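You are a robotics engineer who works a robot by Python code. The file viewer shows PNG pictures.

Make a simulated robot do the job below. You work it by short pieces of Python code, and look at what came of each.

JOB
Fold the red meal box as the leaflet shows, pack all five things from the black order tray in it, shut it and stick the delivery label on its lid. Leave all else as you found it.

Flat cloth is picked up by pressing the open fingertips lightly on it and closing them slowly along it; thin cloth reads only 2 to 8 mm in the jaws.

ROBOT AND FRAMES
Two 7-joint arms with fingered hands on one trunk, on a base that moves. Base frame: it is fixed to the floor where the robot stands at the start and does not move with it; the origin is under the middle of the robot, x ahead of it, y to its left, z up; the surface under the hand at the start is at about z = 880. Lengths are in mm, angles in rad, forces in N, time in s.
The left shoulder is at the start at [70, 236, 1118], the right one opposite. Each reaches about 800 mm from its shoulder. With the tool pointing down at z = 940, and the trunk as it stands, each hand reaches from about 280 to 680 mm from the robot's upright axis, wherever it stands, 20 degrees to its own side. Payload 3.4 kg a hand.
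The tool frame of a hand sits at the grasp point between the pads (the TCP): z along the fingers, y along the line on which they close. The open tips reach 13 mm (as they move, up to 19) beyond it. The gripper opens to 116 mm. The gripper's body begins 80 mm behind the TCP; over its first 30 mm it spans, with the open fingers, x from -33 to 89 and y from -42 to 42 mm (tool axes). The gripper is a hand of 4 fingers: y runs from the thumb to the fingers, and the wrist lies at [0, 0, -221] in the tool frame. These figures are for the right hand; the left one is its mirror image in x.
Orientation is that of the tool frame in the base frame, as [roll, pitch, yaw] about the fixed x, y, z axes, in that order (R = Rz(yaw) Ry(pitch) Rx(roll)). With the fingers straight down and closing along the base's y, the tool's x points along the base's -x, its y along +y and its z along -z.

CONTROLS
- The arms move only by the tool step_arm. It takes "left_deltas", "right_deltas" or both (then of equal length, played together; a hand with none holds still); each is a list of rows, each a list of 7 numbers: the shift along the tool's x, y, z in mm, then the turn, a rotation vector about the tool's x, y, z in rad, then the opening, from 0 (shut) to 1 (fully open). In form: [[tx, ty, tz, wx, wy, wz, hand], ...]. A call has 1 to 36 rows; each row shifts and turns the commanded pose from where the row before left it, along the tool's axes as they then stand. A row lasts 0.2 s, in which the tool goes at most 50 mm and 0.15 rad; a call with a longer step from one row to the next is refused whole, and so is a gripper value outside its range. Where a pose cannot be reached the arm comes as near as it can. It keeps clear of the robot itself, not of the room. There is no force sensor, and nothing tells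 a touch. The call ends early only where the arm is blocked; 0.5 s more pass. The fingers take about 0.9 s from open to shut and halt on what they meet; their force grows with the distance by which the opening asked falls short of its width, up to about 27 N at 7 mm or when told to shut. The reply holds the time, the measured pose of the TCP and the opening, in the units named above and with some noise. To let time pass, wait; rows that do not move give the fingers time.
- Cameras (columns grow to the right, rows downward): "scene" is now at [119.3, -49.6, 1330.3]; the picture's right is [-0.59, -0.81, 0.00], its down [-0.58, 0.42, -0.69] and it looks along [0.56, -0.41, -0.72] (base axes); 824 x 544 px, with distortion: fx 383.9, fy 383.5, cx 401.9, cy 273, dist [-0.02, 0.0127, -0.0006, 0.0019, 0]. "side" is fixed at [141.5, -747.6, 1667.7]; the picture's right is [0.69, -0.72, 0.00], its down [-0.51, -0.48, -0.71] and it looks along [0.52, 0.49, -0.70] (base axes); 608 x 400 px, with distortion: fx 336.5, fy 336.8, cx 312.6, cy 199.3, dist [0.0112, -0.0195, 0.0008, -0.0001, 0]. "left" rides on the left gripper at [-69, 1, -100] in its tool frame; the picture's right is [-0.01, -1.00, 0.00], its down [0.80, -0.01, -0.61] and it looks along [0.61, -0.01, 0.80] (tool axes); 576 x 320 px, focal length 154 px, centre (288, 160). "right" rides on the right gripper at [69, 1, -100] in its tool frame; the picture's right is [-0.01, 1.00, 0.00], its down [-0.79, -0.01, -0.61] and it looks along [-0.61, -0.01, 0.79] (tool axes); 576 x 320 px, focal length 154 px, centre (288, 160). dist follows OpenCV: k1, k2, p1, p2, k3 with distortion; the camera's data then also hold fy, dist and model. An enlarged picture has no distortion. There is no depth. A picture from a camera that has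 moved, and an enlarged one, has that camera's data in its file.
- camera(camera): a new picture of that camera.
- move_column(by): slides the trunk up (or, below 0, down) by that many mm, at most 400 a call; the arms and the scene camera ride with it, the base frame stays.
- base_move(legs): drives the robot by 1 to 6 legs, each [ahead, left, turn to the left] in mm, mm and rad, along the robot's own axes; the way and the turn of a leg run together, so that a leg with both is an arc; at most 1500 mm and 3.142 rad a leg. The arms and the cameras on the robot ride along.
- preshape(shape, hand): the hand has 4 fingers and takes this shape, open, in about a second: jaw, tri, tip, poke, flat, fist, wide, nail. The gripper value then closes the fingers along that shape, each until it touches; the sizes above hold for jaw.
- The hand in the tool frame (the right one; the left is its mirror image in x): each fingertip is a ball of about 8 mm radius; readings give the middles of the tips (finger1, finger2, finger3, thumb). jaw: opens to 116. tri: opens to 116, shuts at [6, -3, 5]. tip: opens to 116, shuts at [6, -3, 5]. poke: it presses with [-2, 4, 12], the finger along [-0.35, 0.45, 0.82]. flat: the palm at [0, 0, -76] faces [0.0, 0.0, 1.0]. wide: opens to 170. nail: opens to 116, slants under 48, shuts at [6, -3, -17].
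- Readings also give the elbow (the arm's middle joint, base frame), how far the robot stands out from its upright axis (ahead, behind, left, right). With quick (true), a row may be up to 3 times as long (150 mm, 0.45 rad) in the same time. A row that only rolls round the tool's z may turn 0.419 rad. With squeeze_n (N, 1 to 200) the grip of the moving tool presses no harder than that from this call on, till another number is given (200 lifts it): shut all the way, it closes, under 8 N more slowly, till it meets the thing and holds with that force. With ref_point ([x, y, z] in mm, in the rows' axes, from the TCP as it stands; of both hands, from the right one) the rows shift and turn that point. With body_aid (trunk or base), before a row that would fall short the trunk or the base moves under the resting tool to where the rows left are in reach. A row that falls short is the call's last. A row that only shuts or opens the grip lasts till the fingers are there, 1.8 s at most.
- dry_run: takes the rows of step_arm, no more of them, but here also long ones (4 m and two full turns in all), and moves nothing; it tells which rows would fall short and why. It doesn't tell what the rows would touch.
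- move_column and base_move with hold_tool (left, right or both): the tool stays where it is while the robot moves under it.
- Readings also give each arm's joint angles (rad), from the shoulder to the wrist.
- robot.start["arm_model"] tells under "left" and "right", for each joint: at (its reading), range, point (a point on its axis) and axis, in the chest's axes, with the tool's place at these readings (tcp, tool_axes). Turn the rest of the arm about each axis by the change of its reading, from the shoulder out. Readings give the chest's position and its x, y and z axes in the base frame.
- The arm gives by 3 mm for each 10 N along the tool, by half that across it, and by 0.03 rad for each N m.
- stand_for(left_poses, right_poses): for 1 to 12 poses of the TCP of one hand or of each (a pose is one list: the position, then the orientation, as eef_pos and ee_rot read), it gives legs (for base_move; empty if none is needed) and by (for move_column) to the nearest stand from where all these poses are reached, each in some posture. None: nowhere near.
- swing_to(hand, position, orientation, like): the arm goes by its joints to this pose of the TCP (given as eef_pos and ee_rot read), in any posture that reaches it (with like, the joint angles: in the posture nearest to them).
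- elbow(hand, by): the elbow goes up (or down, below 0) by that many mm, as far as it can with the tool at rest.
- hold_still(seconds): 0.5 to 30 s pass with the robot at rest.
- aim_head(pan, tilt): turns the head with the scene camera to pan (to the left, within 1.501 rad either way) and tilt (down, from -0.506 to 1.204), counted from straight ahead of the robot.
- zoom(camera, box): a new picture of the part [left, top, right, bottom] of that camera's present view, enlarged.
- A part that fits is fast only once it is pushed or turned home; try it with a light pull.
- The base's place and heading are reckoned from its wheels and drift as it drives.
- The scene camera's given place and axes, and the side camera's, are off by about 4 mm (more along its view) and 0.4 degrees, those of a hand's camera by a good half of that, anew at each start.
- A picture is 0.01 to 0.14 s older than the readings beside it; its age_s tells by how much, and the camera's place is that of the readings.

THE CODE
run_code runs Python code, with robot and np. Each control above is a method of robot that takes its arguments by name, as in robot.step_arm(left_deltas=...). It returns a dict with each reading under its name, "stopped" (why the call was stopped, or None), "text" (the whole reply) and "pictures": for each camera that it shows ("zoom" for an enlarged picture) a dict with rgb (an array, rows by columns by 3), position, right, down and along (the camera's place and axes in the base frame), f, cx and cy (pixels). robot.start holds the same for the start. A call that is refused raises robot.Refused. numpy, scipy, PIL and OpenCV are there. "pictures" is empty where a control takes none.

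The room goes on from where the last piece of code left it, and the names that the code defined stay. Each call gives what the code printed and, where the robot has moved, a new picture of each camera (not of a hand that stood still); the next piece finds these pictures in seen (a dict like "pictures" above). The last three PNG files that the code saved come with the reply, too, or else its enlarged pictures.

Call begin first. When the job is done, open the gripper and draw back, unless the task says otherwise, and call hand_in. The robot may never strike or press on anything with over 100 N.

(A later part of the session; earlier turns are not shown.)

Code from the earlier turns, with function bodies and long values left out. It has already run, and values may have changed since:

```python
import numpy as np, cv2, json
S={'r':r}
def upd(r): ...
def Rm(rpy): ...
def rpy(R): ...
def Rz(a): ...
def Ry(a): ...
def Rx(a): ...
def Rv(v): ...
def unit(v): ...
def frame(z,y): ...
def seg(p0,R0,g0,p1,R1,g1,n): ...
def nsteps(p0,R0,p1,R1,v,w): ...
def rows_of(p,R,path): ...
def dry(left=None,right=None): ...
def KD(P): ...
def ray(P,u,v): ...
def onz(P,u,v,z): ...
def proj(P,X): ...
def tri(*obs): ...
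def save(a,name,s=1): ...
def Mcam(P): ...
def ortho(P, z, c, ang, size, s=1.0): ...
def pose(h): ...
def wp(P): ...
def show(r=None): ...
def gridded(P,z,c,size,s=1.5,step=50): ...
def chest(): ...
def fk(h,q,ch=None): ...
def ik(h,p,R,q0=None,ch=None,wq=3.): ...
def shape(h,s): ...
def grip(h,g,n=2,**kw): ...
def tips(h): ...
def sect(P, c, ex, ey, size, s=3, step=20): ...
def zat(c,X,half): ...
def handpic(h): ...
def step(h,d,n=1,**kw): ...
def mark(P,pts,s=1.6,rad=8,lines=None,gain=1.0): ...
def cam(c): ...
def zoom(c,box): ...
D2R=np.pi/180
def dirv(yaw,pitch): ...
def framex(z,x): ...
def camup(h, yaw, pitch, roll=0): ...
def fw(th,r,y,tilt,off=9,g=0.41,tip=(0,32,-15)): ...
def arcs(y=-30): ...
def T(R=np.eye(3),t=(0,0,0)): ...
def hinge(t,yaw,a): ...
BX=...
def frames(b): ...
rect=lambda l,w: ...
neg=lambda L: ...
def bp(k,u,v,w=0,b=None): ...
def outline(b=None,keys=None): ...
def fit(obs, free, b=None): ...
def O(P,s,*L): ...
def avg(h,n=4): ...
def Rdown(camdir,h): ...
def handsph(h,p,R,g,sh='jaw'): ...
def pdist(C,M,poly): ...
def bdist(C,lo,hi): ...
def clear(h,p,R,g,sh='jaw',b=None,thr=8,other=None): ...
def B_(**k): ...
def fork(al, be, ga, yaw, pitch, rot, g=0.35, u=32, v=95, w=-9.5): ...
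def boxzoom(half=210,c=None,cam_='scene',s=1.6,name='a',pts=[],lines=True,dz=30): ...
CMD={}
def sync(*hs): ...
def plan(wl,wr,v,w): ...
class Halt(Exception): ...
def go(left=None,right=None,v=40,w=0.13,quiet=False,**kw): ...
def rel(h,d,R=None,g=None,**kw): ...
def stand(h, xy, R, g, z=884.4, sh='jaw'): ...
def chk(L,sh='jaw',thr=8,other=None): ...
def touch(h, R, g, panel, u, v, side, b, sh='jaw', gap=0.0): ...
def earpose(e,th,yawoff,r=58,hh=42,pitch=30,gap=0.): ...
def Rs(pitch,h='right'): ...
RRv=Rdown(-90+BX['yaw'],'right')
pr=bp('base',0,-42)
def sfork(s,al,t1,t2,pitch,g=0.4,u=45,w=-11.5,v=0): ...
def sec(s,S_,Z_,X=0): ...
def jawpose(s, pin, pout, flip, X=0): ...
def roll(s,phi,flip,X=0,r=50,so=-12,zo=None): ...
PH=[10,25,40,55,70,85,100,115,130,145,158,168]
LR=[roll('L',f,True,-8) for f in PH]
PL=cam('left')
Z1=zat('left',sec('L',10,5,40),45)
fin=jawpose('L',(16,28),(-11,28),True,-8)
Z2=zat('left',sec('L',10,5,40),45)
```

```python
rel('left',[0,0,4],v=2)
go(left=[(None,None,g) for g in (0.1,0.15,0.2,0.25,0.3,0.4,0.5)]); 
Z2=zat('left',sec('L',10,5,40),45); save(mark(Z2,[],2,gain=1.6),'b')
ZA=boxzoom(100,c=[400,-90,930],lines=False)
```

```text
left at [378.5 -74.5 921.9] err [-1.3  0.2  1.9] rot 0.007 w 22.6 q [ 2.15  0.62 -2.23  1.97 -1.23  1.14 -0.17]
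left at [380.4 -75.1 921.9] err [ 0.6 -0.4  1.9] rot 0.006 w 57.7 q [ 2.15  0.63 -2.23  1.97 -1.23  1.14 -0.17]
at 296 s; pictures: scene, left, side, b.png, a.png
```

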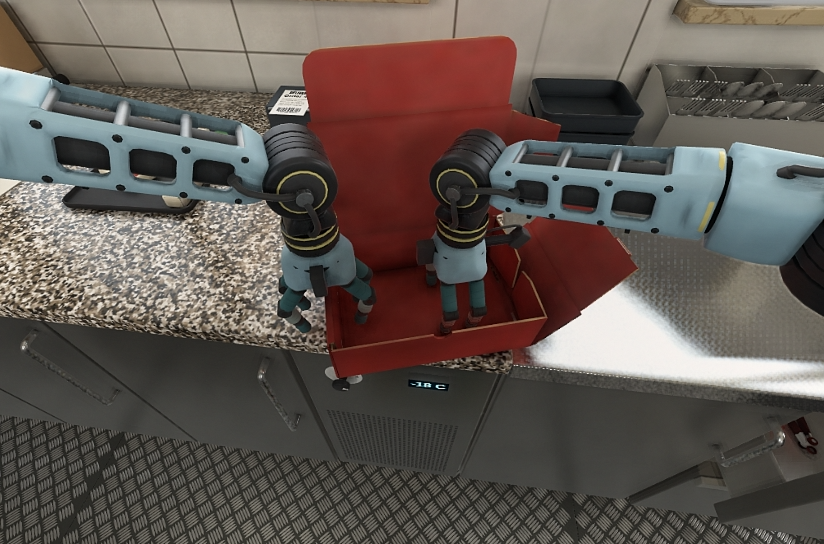

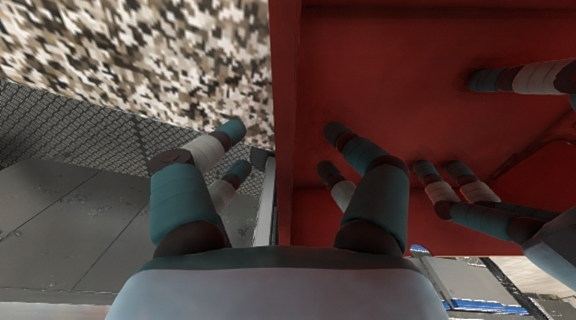

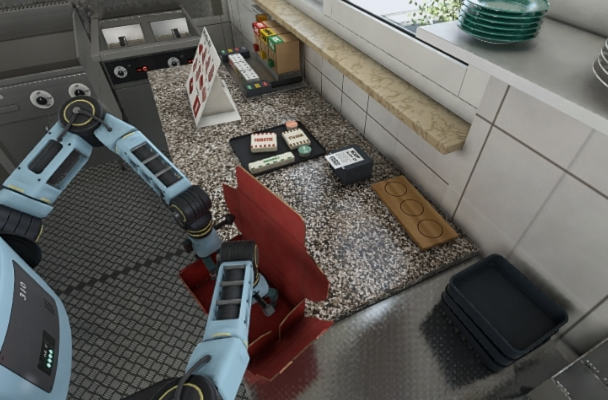

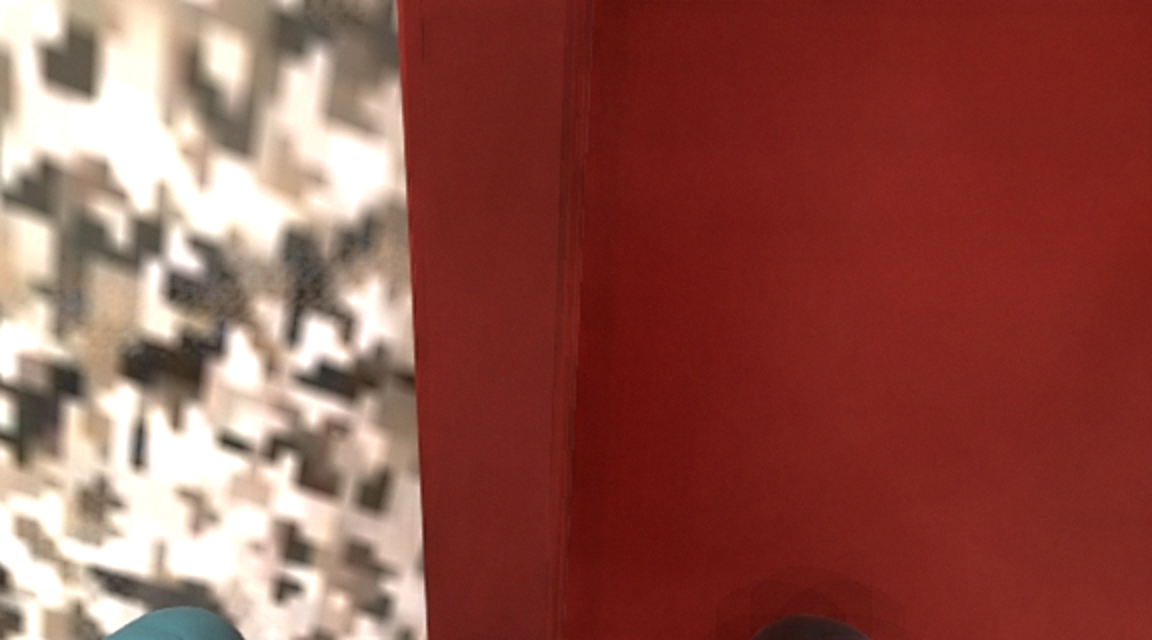

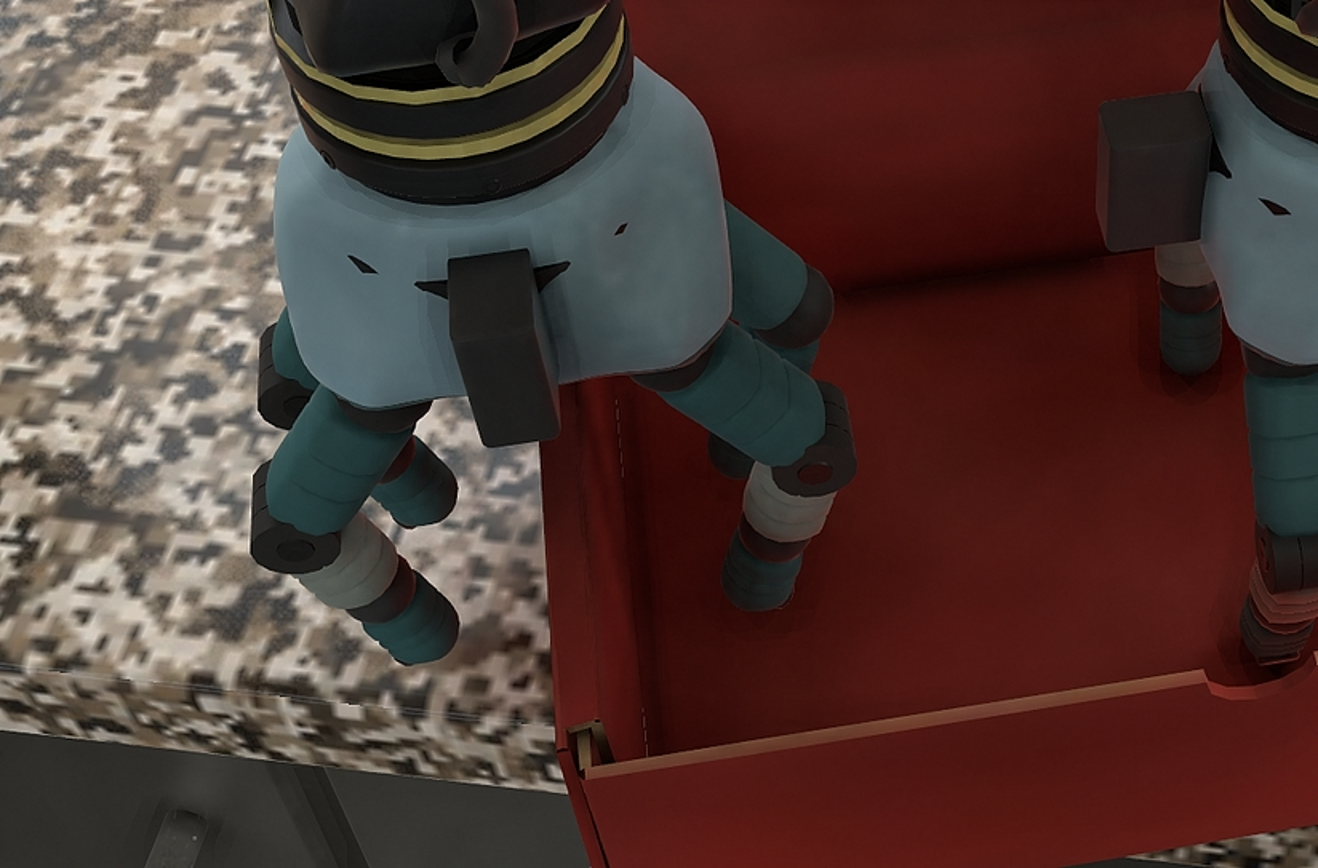

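```python
BX.update(F=87,B=86,lid=-2)
go(right=[(pr+[0,0,150],RRv,0.5),([400,-400,1110],framex(dirv(100,75),[0.2,-1,0]),0.4),([380,-540,1090],framex(dirv(90,55),[-1,0,0]),0.3)])
go(left=(CMD['left'][0]+[0,0,8],)); go(left=(None,None,0.),squeeze_n=18)
b0=dict(BX); b1=B_(x=445,y=-185,yaw=-0.7); L=[]
p0,R0=CMD['left']; loc=np.linalg.inv(frames(b0)['base'])@np.r_[p0,1]
for f in np.linspace(0.2,1,5):
    b={k:b0[k]+(b1[k]-b0[k])*f for k in b0}; L.append(((frames(b)['base']@loc)[:3]+[0,0,1],Rz((b['yaw']-b0['yaw'])*D2R)@R0))
go(left=L,v=7,w=0.025); BX.update(x=445,y=-185,yaw=0)
go(left=(None,None,0.4),squeeze_n=200); rel('left',[-5,0,95])
upd(robot.aim_head(pan=-0.1,tilt=0.85))
ZA=boxzoom(200,c=[450,-230,940])
```

```text
right at [ 379.3 -539.2 1090.3] err [-0.7  0.8  0.3] rot 0.004 w 35.5 q [ 1.96  1.41 -1.64  1.66 -0.88  1.68  1.96]
left at [379.7 -75.1 928.1] err [-0.2 -0.3  0.1] rot 0.004 w 57.8 q [ 2.16  0.64 -2.23  1.98 -1.23  1.15 -0.18]
left at [379.8 -74.8 927.8] err [-0.  -0.1 -0.2] rot 0.006 w 8.4 q [ 2.16  0.64 -2.23  1.98 -1.23  1.15 -0.18]
left at [438.7 -55.1 929.7] err [ 0.1 -0.7  0.7] rot 0.009 w 8.4 q [ 2.05  0.61 -2.18  1.73 -1.22  1.22 -0.64]
left at [438.9 -55.1 929.8] err [ 0.3 -0.7  0.8] rot 0.009 w 45.9 q [ 2.06  0.61 -2.18  1.73 -1.22  1.22 -0.64]
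left at [ 433.8  -54.6 1023.2] err [ 0.2 -0.2 -0.8] rot 0.005 w 46.2 q [ 2.22  0.63 -2.09  1.69 -1.08  1.42 -0.69]
at 313 s; pictures: scene, right, left, side, a.png
```

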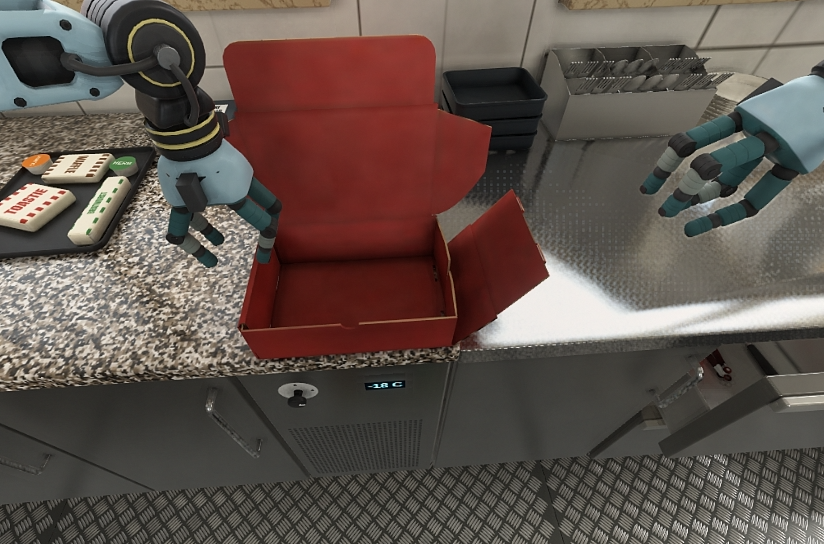

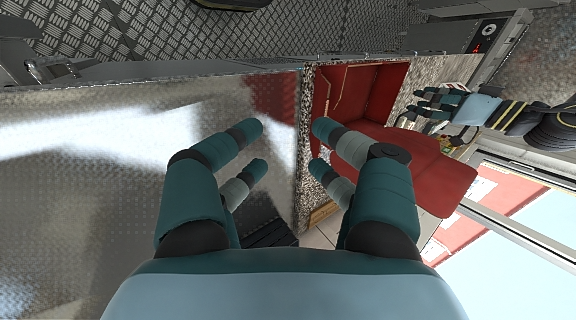

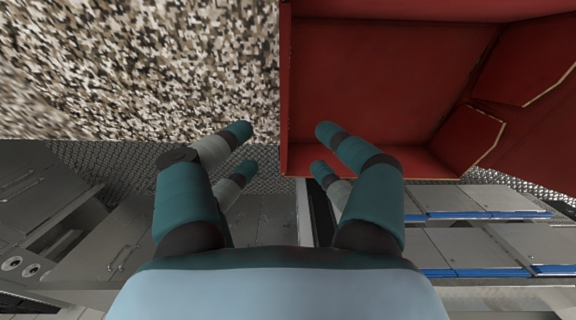

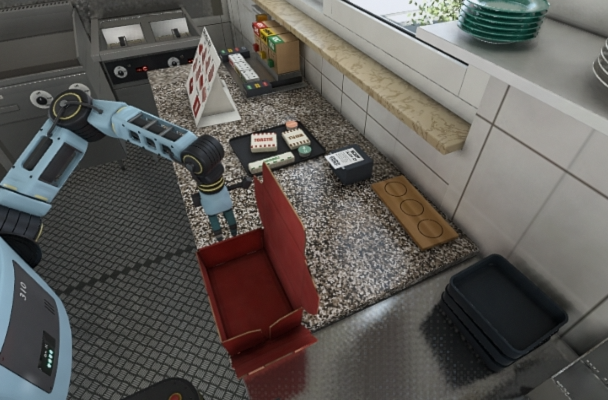

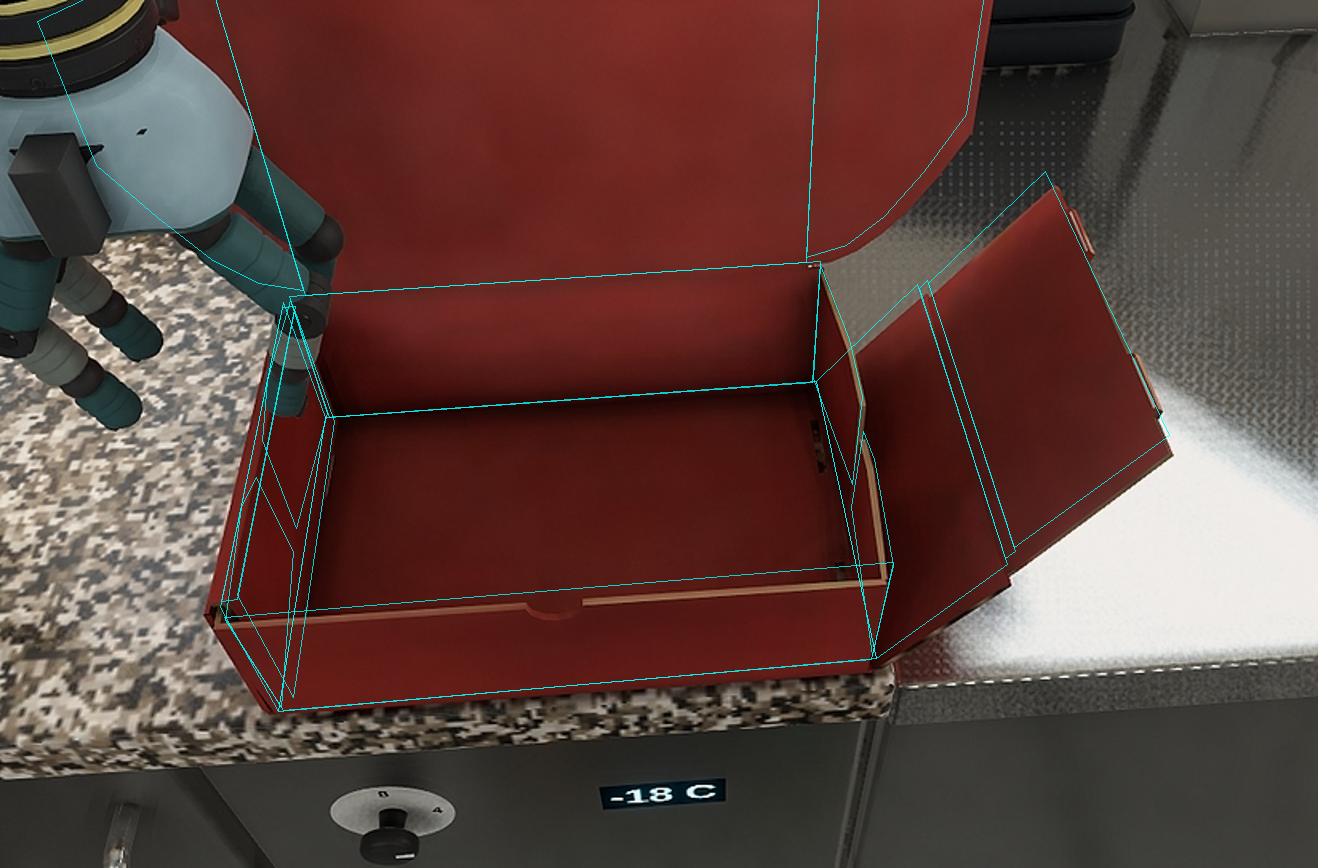

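```python
fit(O(ZA,1.6,(217,623,'F',81,-131,-1.5),(886,582,'F',81,131,-1.5),(818,266,'B',81,-131),(1057,186,'iR',80,83),(1171,455,'iR',80,-83),(877,667,'base',-89,-133,-1),(274,712,'base',-89,134,-1)),['x','y','yaw','F','B','sR'])
RLv=Rdown(90+BX['yaw'],'left'); pl=bp('base',0,42); pl[2]=897.4; print(clear('left',pl,RLv,0.65,thr=20))
LR=[roll('R',f,False,0) for f in PH]; chk(LR,other=(pl,RLv,0.65),thr=10)
ap=[jawpose('R',(s+6,102),(s-3,52),False,0) for s in (-130,-90,-50,-12)]
pre=(ap[0][0]+sec('R',-30,45)-sec('R',0,0),ap[0][1],ap[0][2])
go(left=[(pl+[-8,40,130],RLv,0.5),(pl+[0,0,115],RLv,0.65),(pl+[0,0,10],RLv,0.65)]); go(left=(pl+[0,0,-7],),v=4)
r_=dry(right=[pre]+ap+[l[0] for l in LR]+[jawpose('R',(16,28),(-11,28),False,0)])
```

```text
{'x': 443.5, 'y': -183.9, 'yaw': -1.1, 'F': 85.3, 'B': 85.0, 'sR': 52.3} res mm [-0.9  0.6  1.4 -1.1  2.4 -0.6 -0.1 -1.3  1.8 -1.2 -2.6  1.3 -1.8  0.2]
base:tip++ 0, tL:cam 20, iL:cam 20, granite:tip++ 2
[ 441. -328.  979.] [ 1.2   1.06 -1.52  1.58 -0.17  1.    1.34] 0.1 eFR:tip+- 1, eBR:tip-- -2, sR:tip-- 3, iR:tip-+ 1
[ 441. -321.  979.] [ 1.33  1.07 -1.58  1.64 -0.34  0.93  1.51] 0.0 eFR:tip+- 1, eBR:tip-- -2, sR:tip+- 3, iR:tip++ 1
[ 441. -314.  977.] [ 1.45  1.05 -1.65  1.69 -0.51  0.89  1.7 ] 0.0 eFR:tip+- 1, eBR:tip-- -2, sR:tip-- 3, iR:tip-+ 1
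[ 441. -308.  973.] [ 1.57  1.01 -1.73  1.72 -0.67  0.89  1.89] 0.0 eFR:tip+- 1, eBR:tip-- -2, sR:tip+- 3, iR:tip++ 1
[ 441. -303.  968.] [ 1.68  0.95 -1.8   1.74 -0.82  0.9   2.07] 0.0 eFR:tip+- 1, eBR:tip-- -2, sR:tip+- 3, iR:tip++ 1
[ 441. -299.  962.] [ 1.78  0.88 -1.87  1.74 -0.94  0.94  2.22] 0.0 eFR:tip+- 1, eBR:tip-- -2, sR:tip+- 3, iR:tip++ 1
[ 441. -298.  955.] [ 1.85  0.79 -1.92  1.73 -1.04  1.    2.35] 0.0 eFR:tip+- 1, eBR:tip-- -2, sR:tip+- 3, iR:tip++ 1
[ 441. -297.  948.] [ 1.91  0.68 -1.97  1.71 -1.11  1.07  2.46] 0.0 eFR:tip+- 1, eBR:tip-- -2, sR:tip-- 3, iR:tip-+ 1
[ 441. -299.  940.] [ 1.94  0.59 -2.01  1.68 -1.15  1.13  2.52] 0.0 eFR:tip+- 1, eBR:tip-- -2, sR:tip+- 3, iR:tip++ 1
[ 441. -302.  933.] [ 1.95  0.53 -2.04  1.65 -1.18  1.18  2.57] 0.0 eFR:tip+- 1, eBR:tip-- -2, sR:tip+- 3, iR:tip++ 1
[ 441. -306.  927.] [ 1.96  0.48 -2.06  1.63 -1.2   1.21  2.59] 0.0 eFR:tip+- 1, eBR:tip-- -2, sR:tip-- 3, iR:tip++ 1
[ 441. -310.  923.] [ 1.96  0.46 -2.08  1.62 -1.21  1.23  2.61] 0.0 eFR:tip+- 1, eBR:tip-- -2, sR:tip+- 3, iR:tip-+ 1
left at [ 443.9 -141.1  909.5] err [-0.4  0.8  2.1] rot 0.007 w 74.6 q [ 2.06  0.29 -2.26  1.57 -1.04  1.09  0.98]
left at [ 443.4 -141.5  894.6] err [-0.9  0.4  4.2] rot 0.005 w 74.5 q [ 2.03  0.28 -2.26  1.56 -1.06  1.07  0.98]
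every row is in reach
right fingertips at the last pose, as now bent (base frame): [[302.0, -411.0, 911.0], [337.0, -425.0, 911.0], [319.0, -472.0, 912.0], [284.0, -459.0, 912.0]]
at 319 s; pictures: scene, left, side
```

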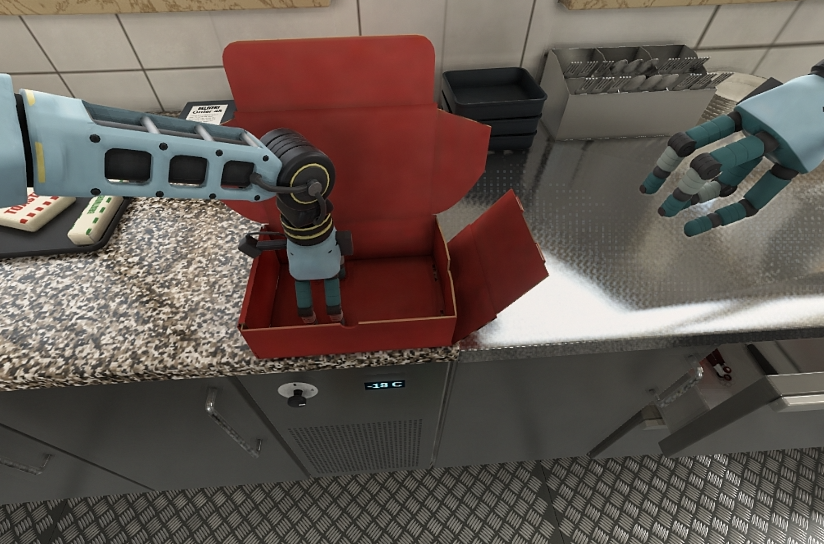

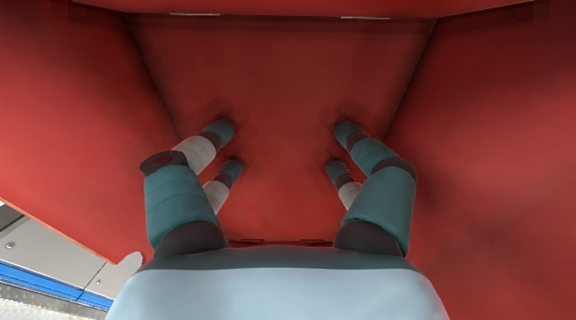

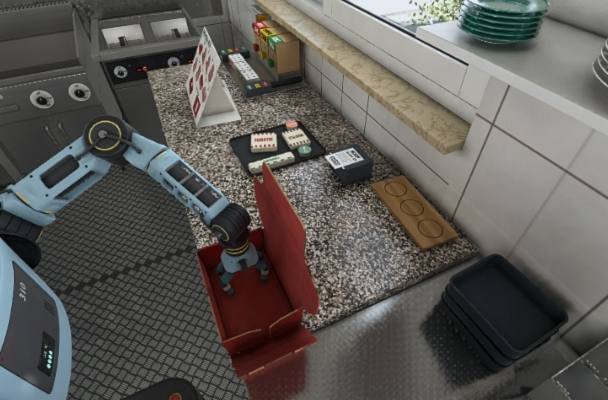

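```python
go(right=[(pre[0]+[0,-30,0],pre[1],pre[2]),ap[0]],v=30); go(right=ap[1:],v=12)
go(right=[l[0] for l in LR[:7]],v=4,w=0.04); BX.update(sR=90,tR=60,iR=32)
ZA=boxzoom(120,c=[440,-290,950]); print(S['r']['right_fingertips'])
```

```text
right at [ 434.5 -450.5  961.2] err [-3.7 -0.2  0.3] rot 0.004 w 35.3 q [ 1.39  1.18 -1.8   1.36 -0.08  1.31  1.2 ]
right at [ 438.4 -334.2  960.3] err [-2.2 -2.  -0.6] rot 0.003 w 35.7 q [ 1.41  1.06 -1.81  1.58 -0.05  0.97  1.23]
right at [ 439.4 -296.7  956.3] err [-1.8  0.9  1.2] rot 0.002 w 62.6 q [ 2.1   0.69 -2.26  1.76 -0.77  0.83  2.22]
[[18.7, 39.2, 4.2], [-19.6, 39.1, 4.5], [-18.8, -39.2, 5.1], [18.5, -39.0, 5.3]]
at 331 s; pictures: scene, right, side, a.png
```

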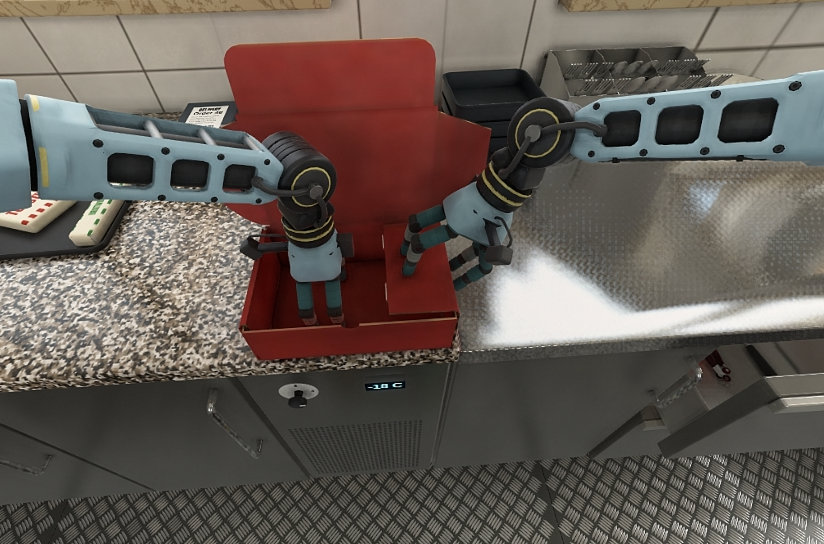

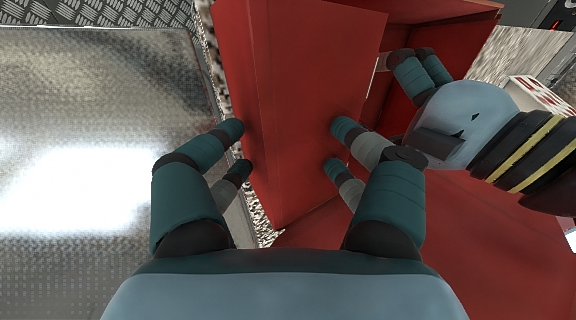

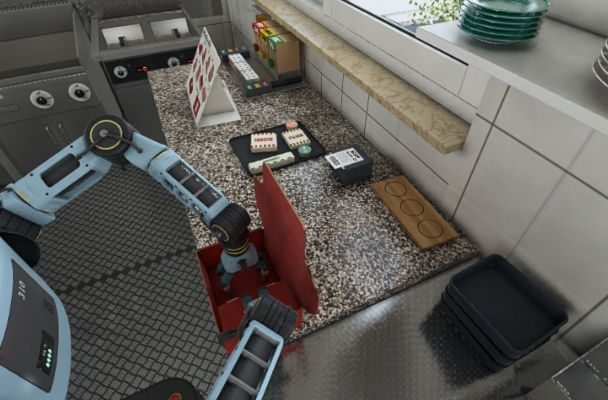

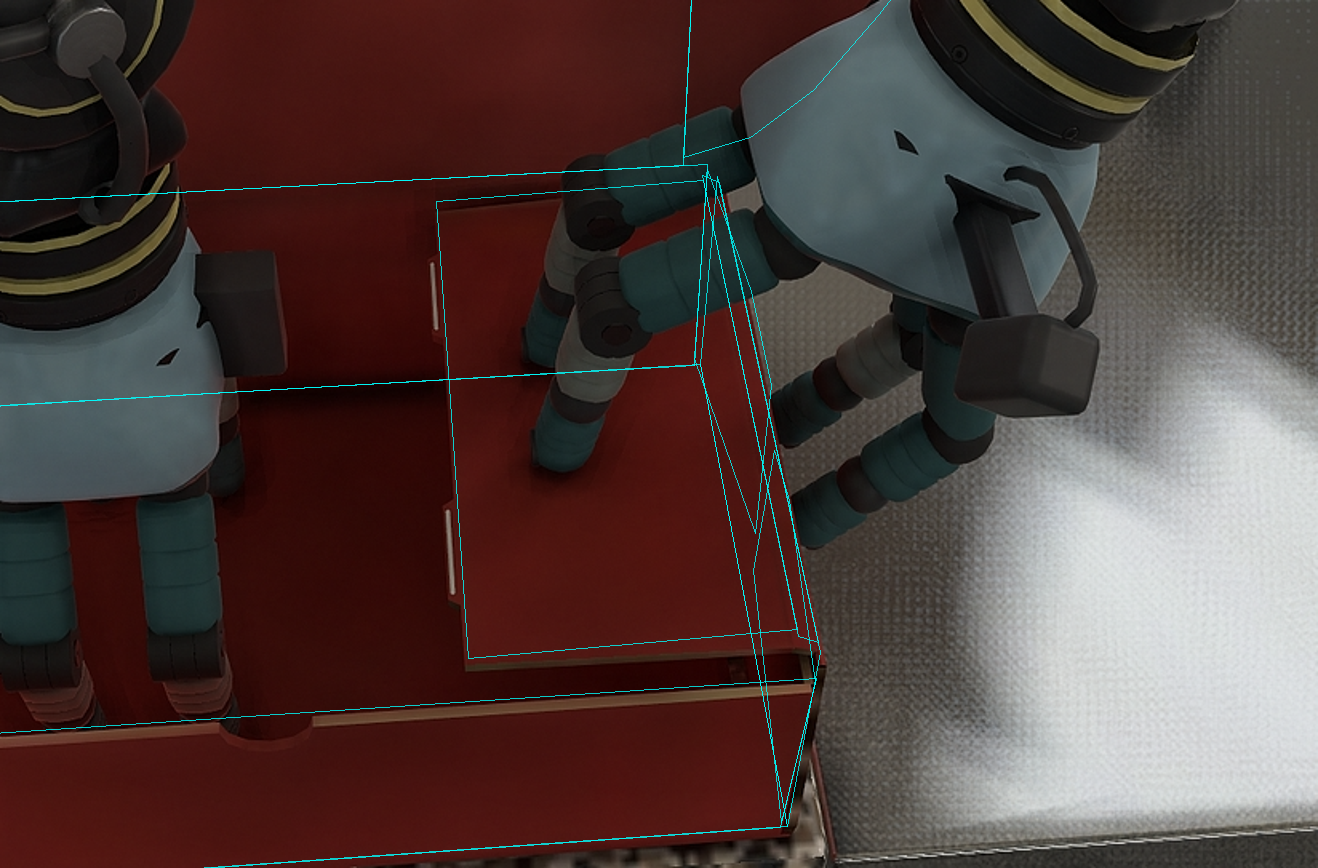

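```python
go(right=[l[0] for l in LR[7:]],v=3.5,w=0.04); print(S['r']['right_fingertips'])
go(right=jawpose('R',(16,31),(-11,31),False,0),v=3,w=0.04); print(S['r']['right_fingertips'])
go(right=(None,None,0.)); print(S['r']['right_fingertips']); BX.update(tR=90,iR=90)
Z1=boxzoom(90,c=[440,-300,930],lines=False,name='b',s=1.2)
go(right=[(None,None,g) for g in (0.1,0.15,0.2,0.25,0.3,0.4,0.5)])
ZA=boxzoom(100,c=[440,-290,930],lines=False)
```

```text
right at [ 439.3 -307.2  925.3] err [-1.7  2.7  1.8] rot 0.006 w 26.3 q [ 2.15  0.33 -2.33  1.64 -0.97  1.06  2.53]
[[19.3, 17.8, 2.7], [-19.1, 18.4, 3.2], [-18.9, -17.1, 2.5], [19.4, -18.0, 2.6]]
right at [ 440.1 -309.   925.1] err [-0.8  5.4  6.1] rot 0.012 w 23.9 q [ 2.14  0.35 -2.31  1.64 -1.    1.07  2.54]
[[18.9, 17.6, 3.2], [-18.4, 17.4, 3.4], [-18.6, -15.2, 2.8], [18.8, -15.1, 2.3]]
right at [ 440.1 -309.1  924.9] err [-0.9  5.3  5.9] rot 0.012 w 24.0 q [ 2.14  0.35 -2.31  1.64 -1.    1.07  2.54]
[[19.6, 16.1, 2.5], [-18.8, 15.6, 2.7], [-18.6, -15.2, 2.8], [18.8, -15.1, 2.3]]
right at [ 439.  -314.2  917.8] err [-1.9  0.1 -1.2] rot 0.003 w 57.2 q [ 2.13  0.35 -2.32  1.65 -1.01  1.07  2.54]
at 340 s; pictures: scene, right, side, b.png, a.png
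```

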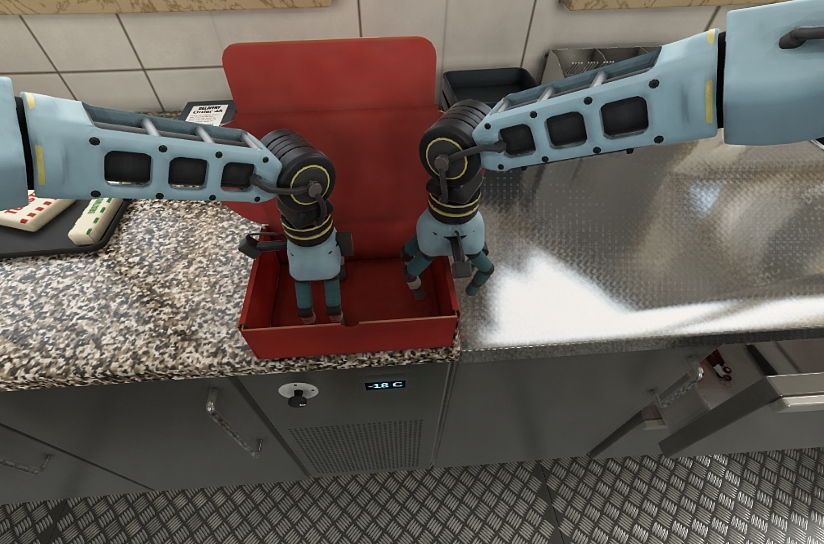

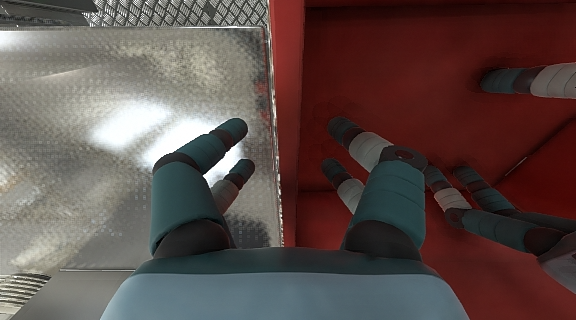

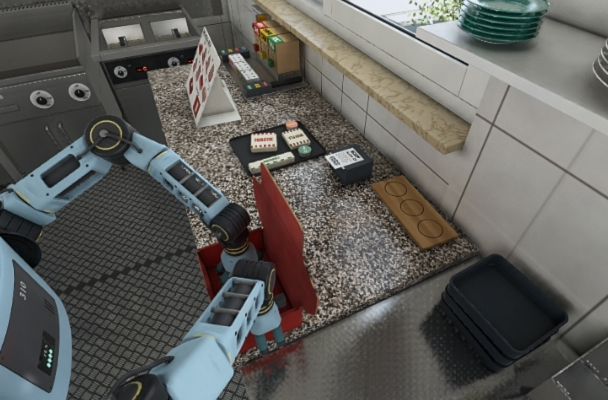

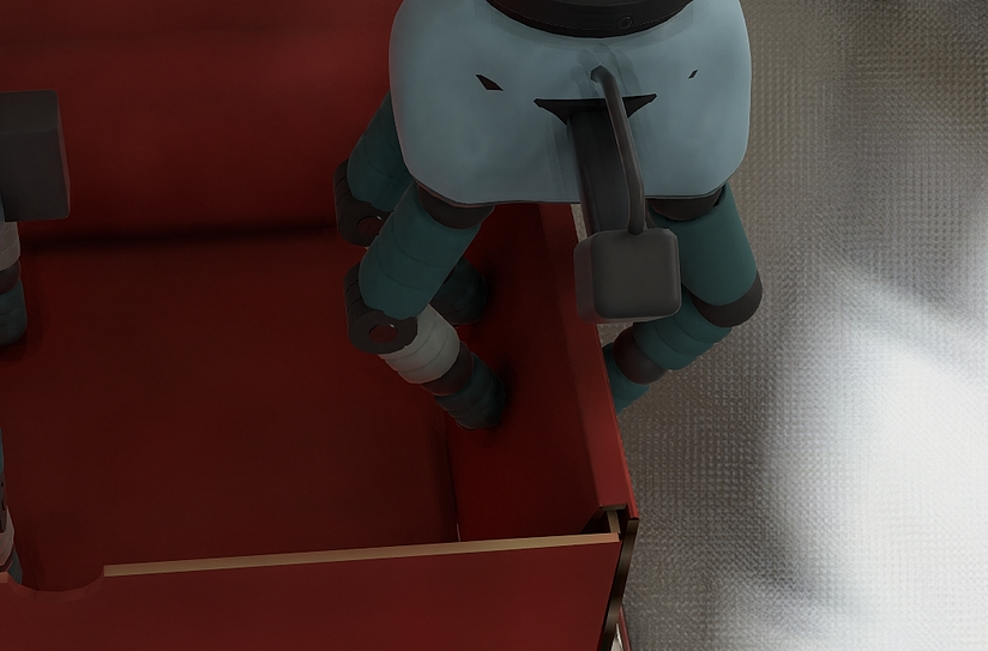

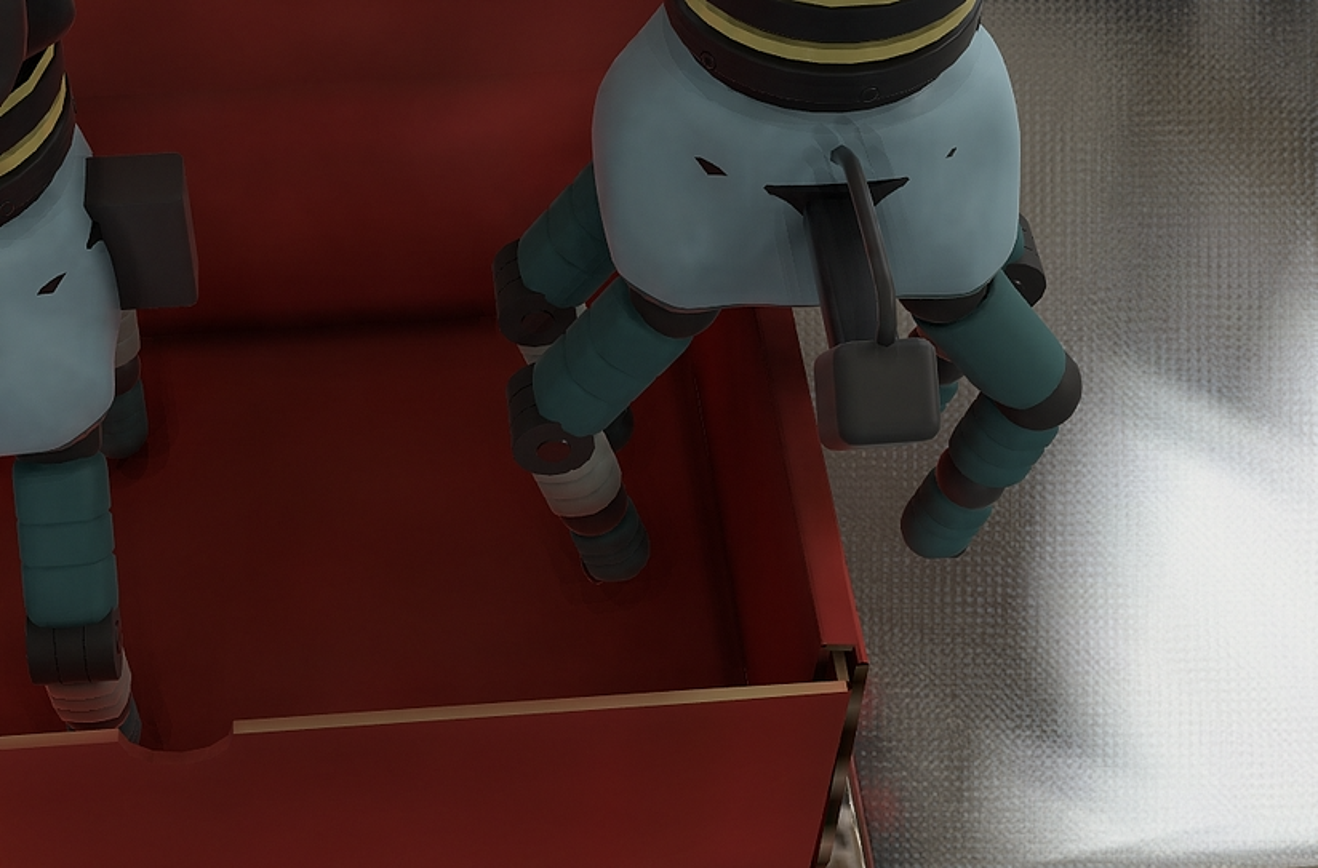

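```python
go(right=(jawpose('R',(16,22),(-11,22),False,0)[0],),v=5)
go(right=(None,None,0.)); print(S['r']['right_fingertips'])
go(right=(None,None,0.45))
go(right=[(CMD['right'][0]+[0,0,95],),(bp('base',0,-15,150),Rs(62),0.45)][:1],v=25)
go(left=[(pl+[0,0,115],RLv,0.4),([400,40,1050],framex(dirv(-90,65),[0,-1,0]),0.4)])
go(right=(bp('base',10,-40,125),Rdown(90+BX['yaw'],'right') @ np.eye(3) if False else CMD['right'][1],1.0))
PR=cam('right'); save(mark(PR,[],2.2,gain=1.8),'b')
ZA=boxzoom(150,c=[440,-185,930],lines=False)
```

```text
right at [ 439.3 -313.8  910.3] err [-1.6  0.6  0.3] rot 0.003 w 57.2 q [ 2.12  0.34 -2.33  1.64 -1.02  1.05  2.54]
right at [ 439.6 -314.   909.9] err [-1.4  0.3 -0.1] rot 0.004 w 10.1 q [ 2.12  0.34 -2.33  1.65 -1.03  1.05  2.54]
[[18.5, 10.7, 3.0], [-18.7, 9.8, 4.3], [-19.4, -9.0, 2.1], [18.8, -9.4, 2.7]]
right at [ 438.8 -313.1  909.7] err [-2.1  1.2 -0.3] rot 0.004 w 51.6 q [ 2.12  0.34 -2.33  1.64 -1.02  1.05  2.54]
right at [ 439.6 -315.  1006.2] err [-1.3 -0.6  1.2] rot 0.004 w 51.9 q [ 2.27  0.39 -2.23  1.61 -0.92  1.26  2.49]
left at [ 398.3   42.1 1050.1] err [-1.7  2.1  0.1] rot 0.001 w 46.1 q [ 2.32  1.19 -2.14  1.81 -0.92  1.42  0.54]
right at [ 450.8 -223.3 1008.1] err [-1.9  0.8  0.1] rot 0.004 w 116.1 q [ 2.17  0.11 -2.14  1.35 -0.86  1.31  2.55]
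at 352 s; pictures: scene, right, left, side, b.png, a.png
```

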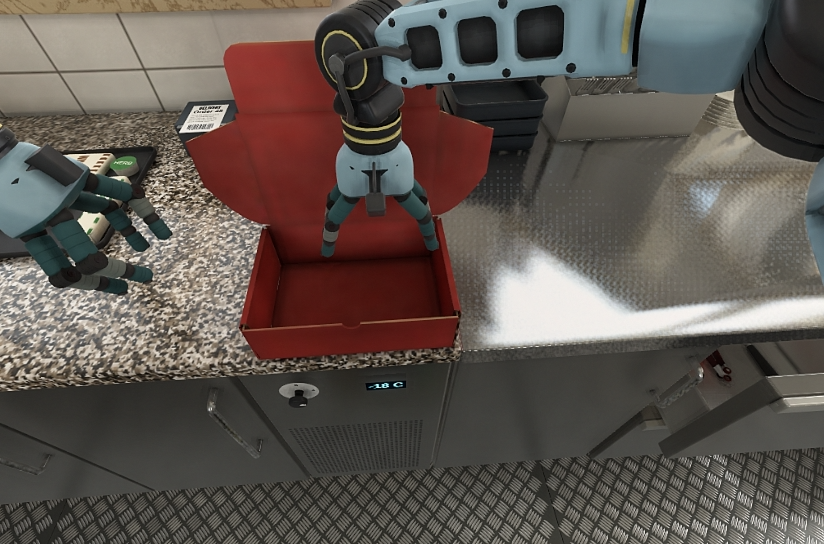

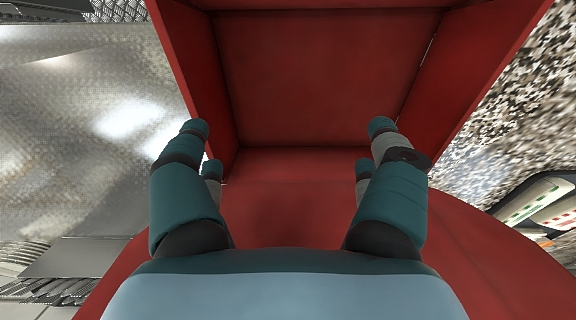

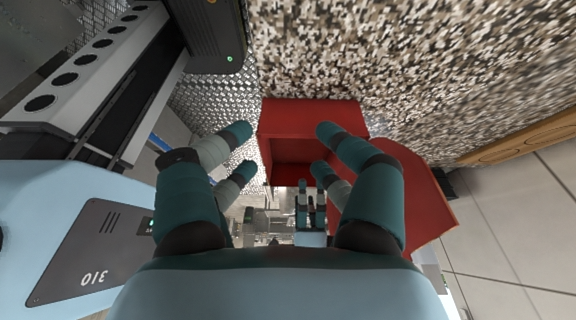

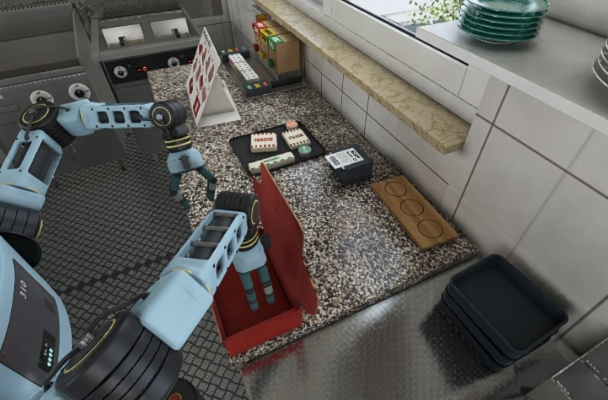

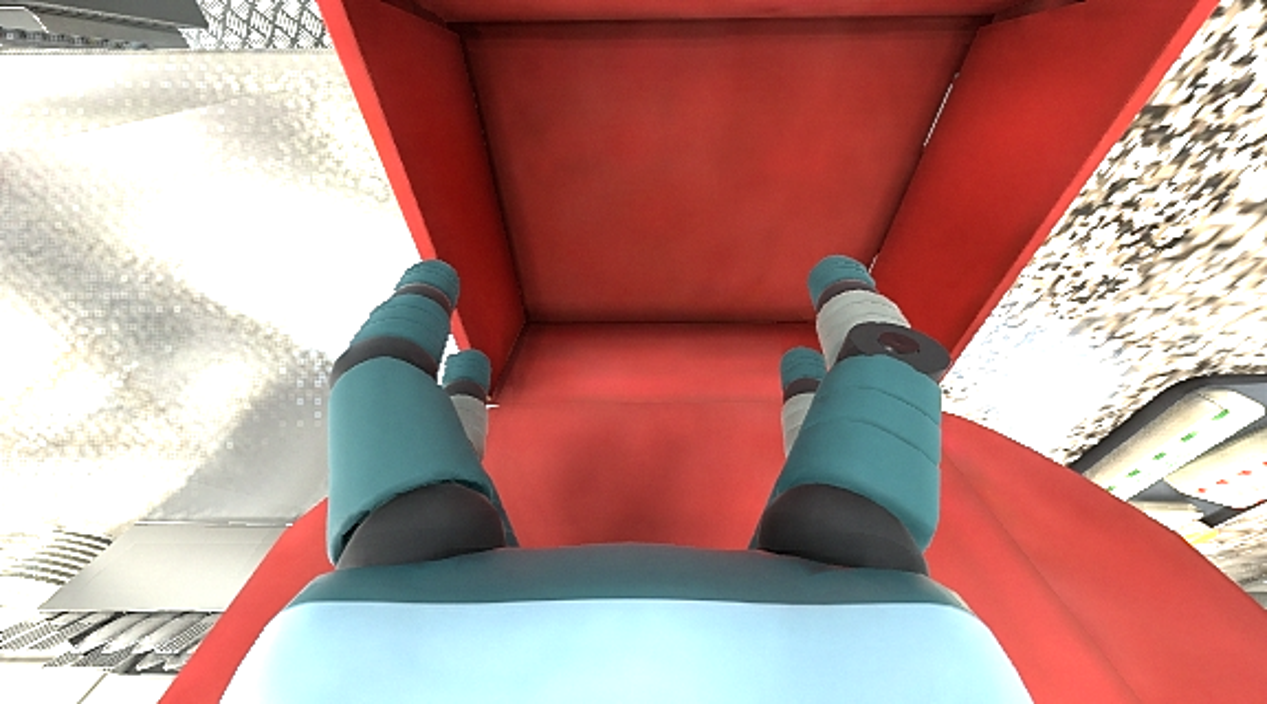

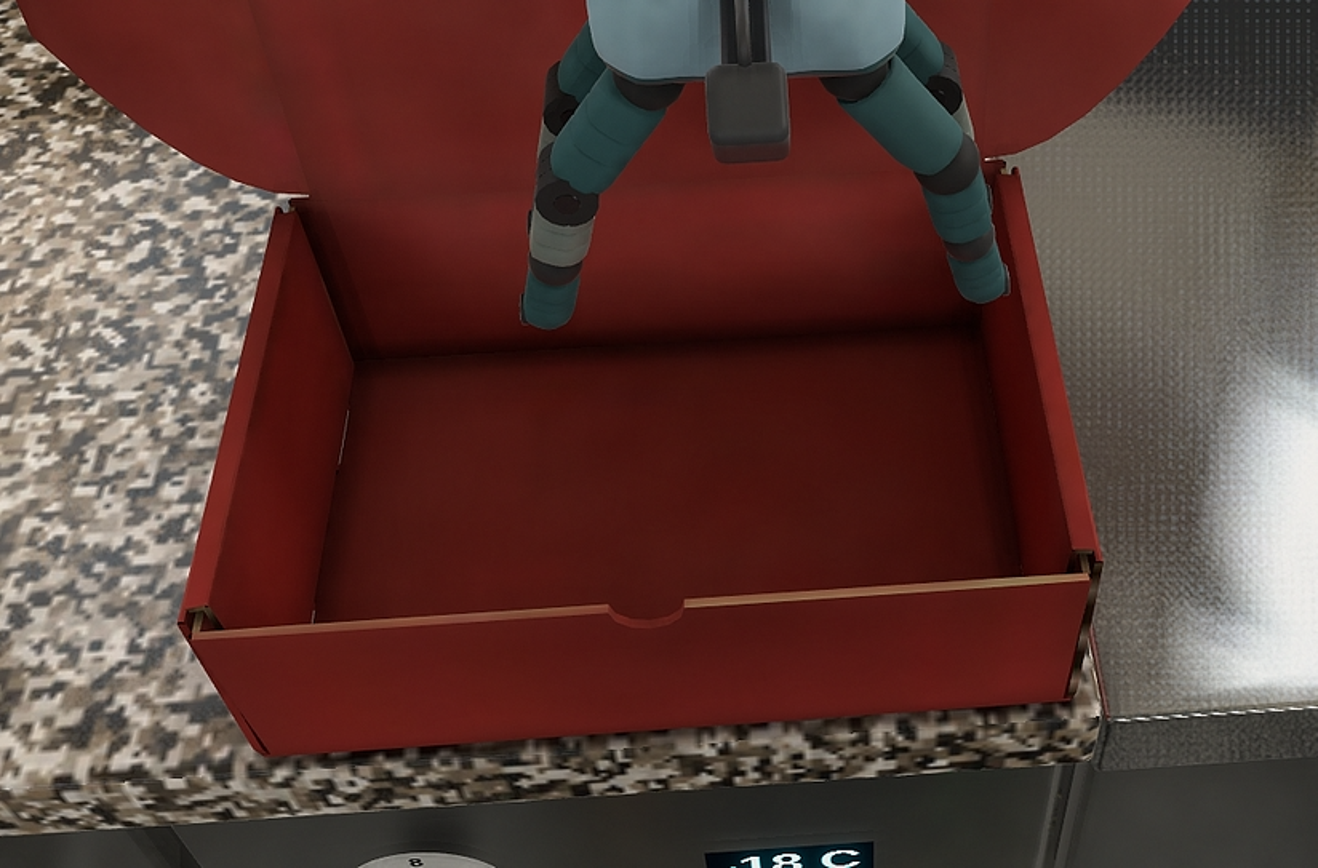

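```python
go(right=(bp('base',15,0,100),CMD['right'][1],0.6))
Z1=zat('right',sec('L',8,3,-45),30); Z2=zat('right',sec('R',8,3,-45),30)
save(np.vstack([mark(Z1,[],1.8,gain=1.6),mark(Z2,[],1.8,gain=1.6)]),'b')
PR=cam('right'); save(gridded(PR,884,[420,-184],(320,200),4,20),'a')
```

```text
right at [ 456.  -184.5  983.6] err [-2.5 -0.3  0.6] rot 0.004 w 75.2 q [ 2.09 -0.02 -2.14  1.21 -0.86  1.3   2.56]
at 353 s; pictures: scene, right, side, b.png, a.png
```

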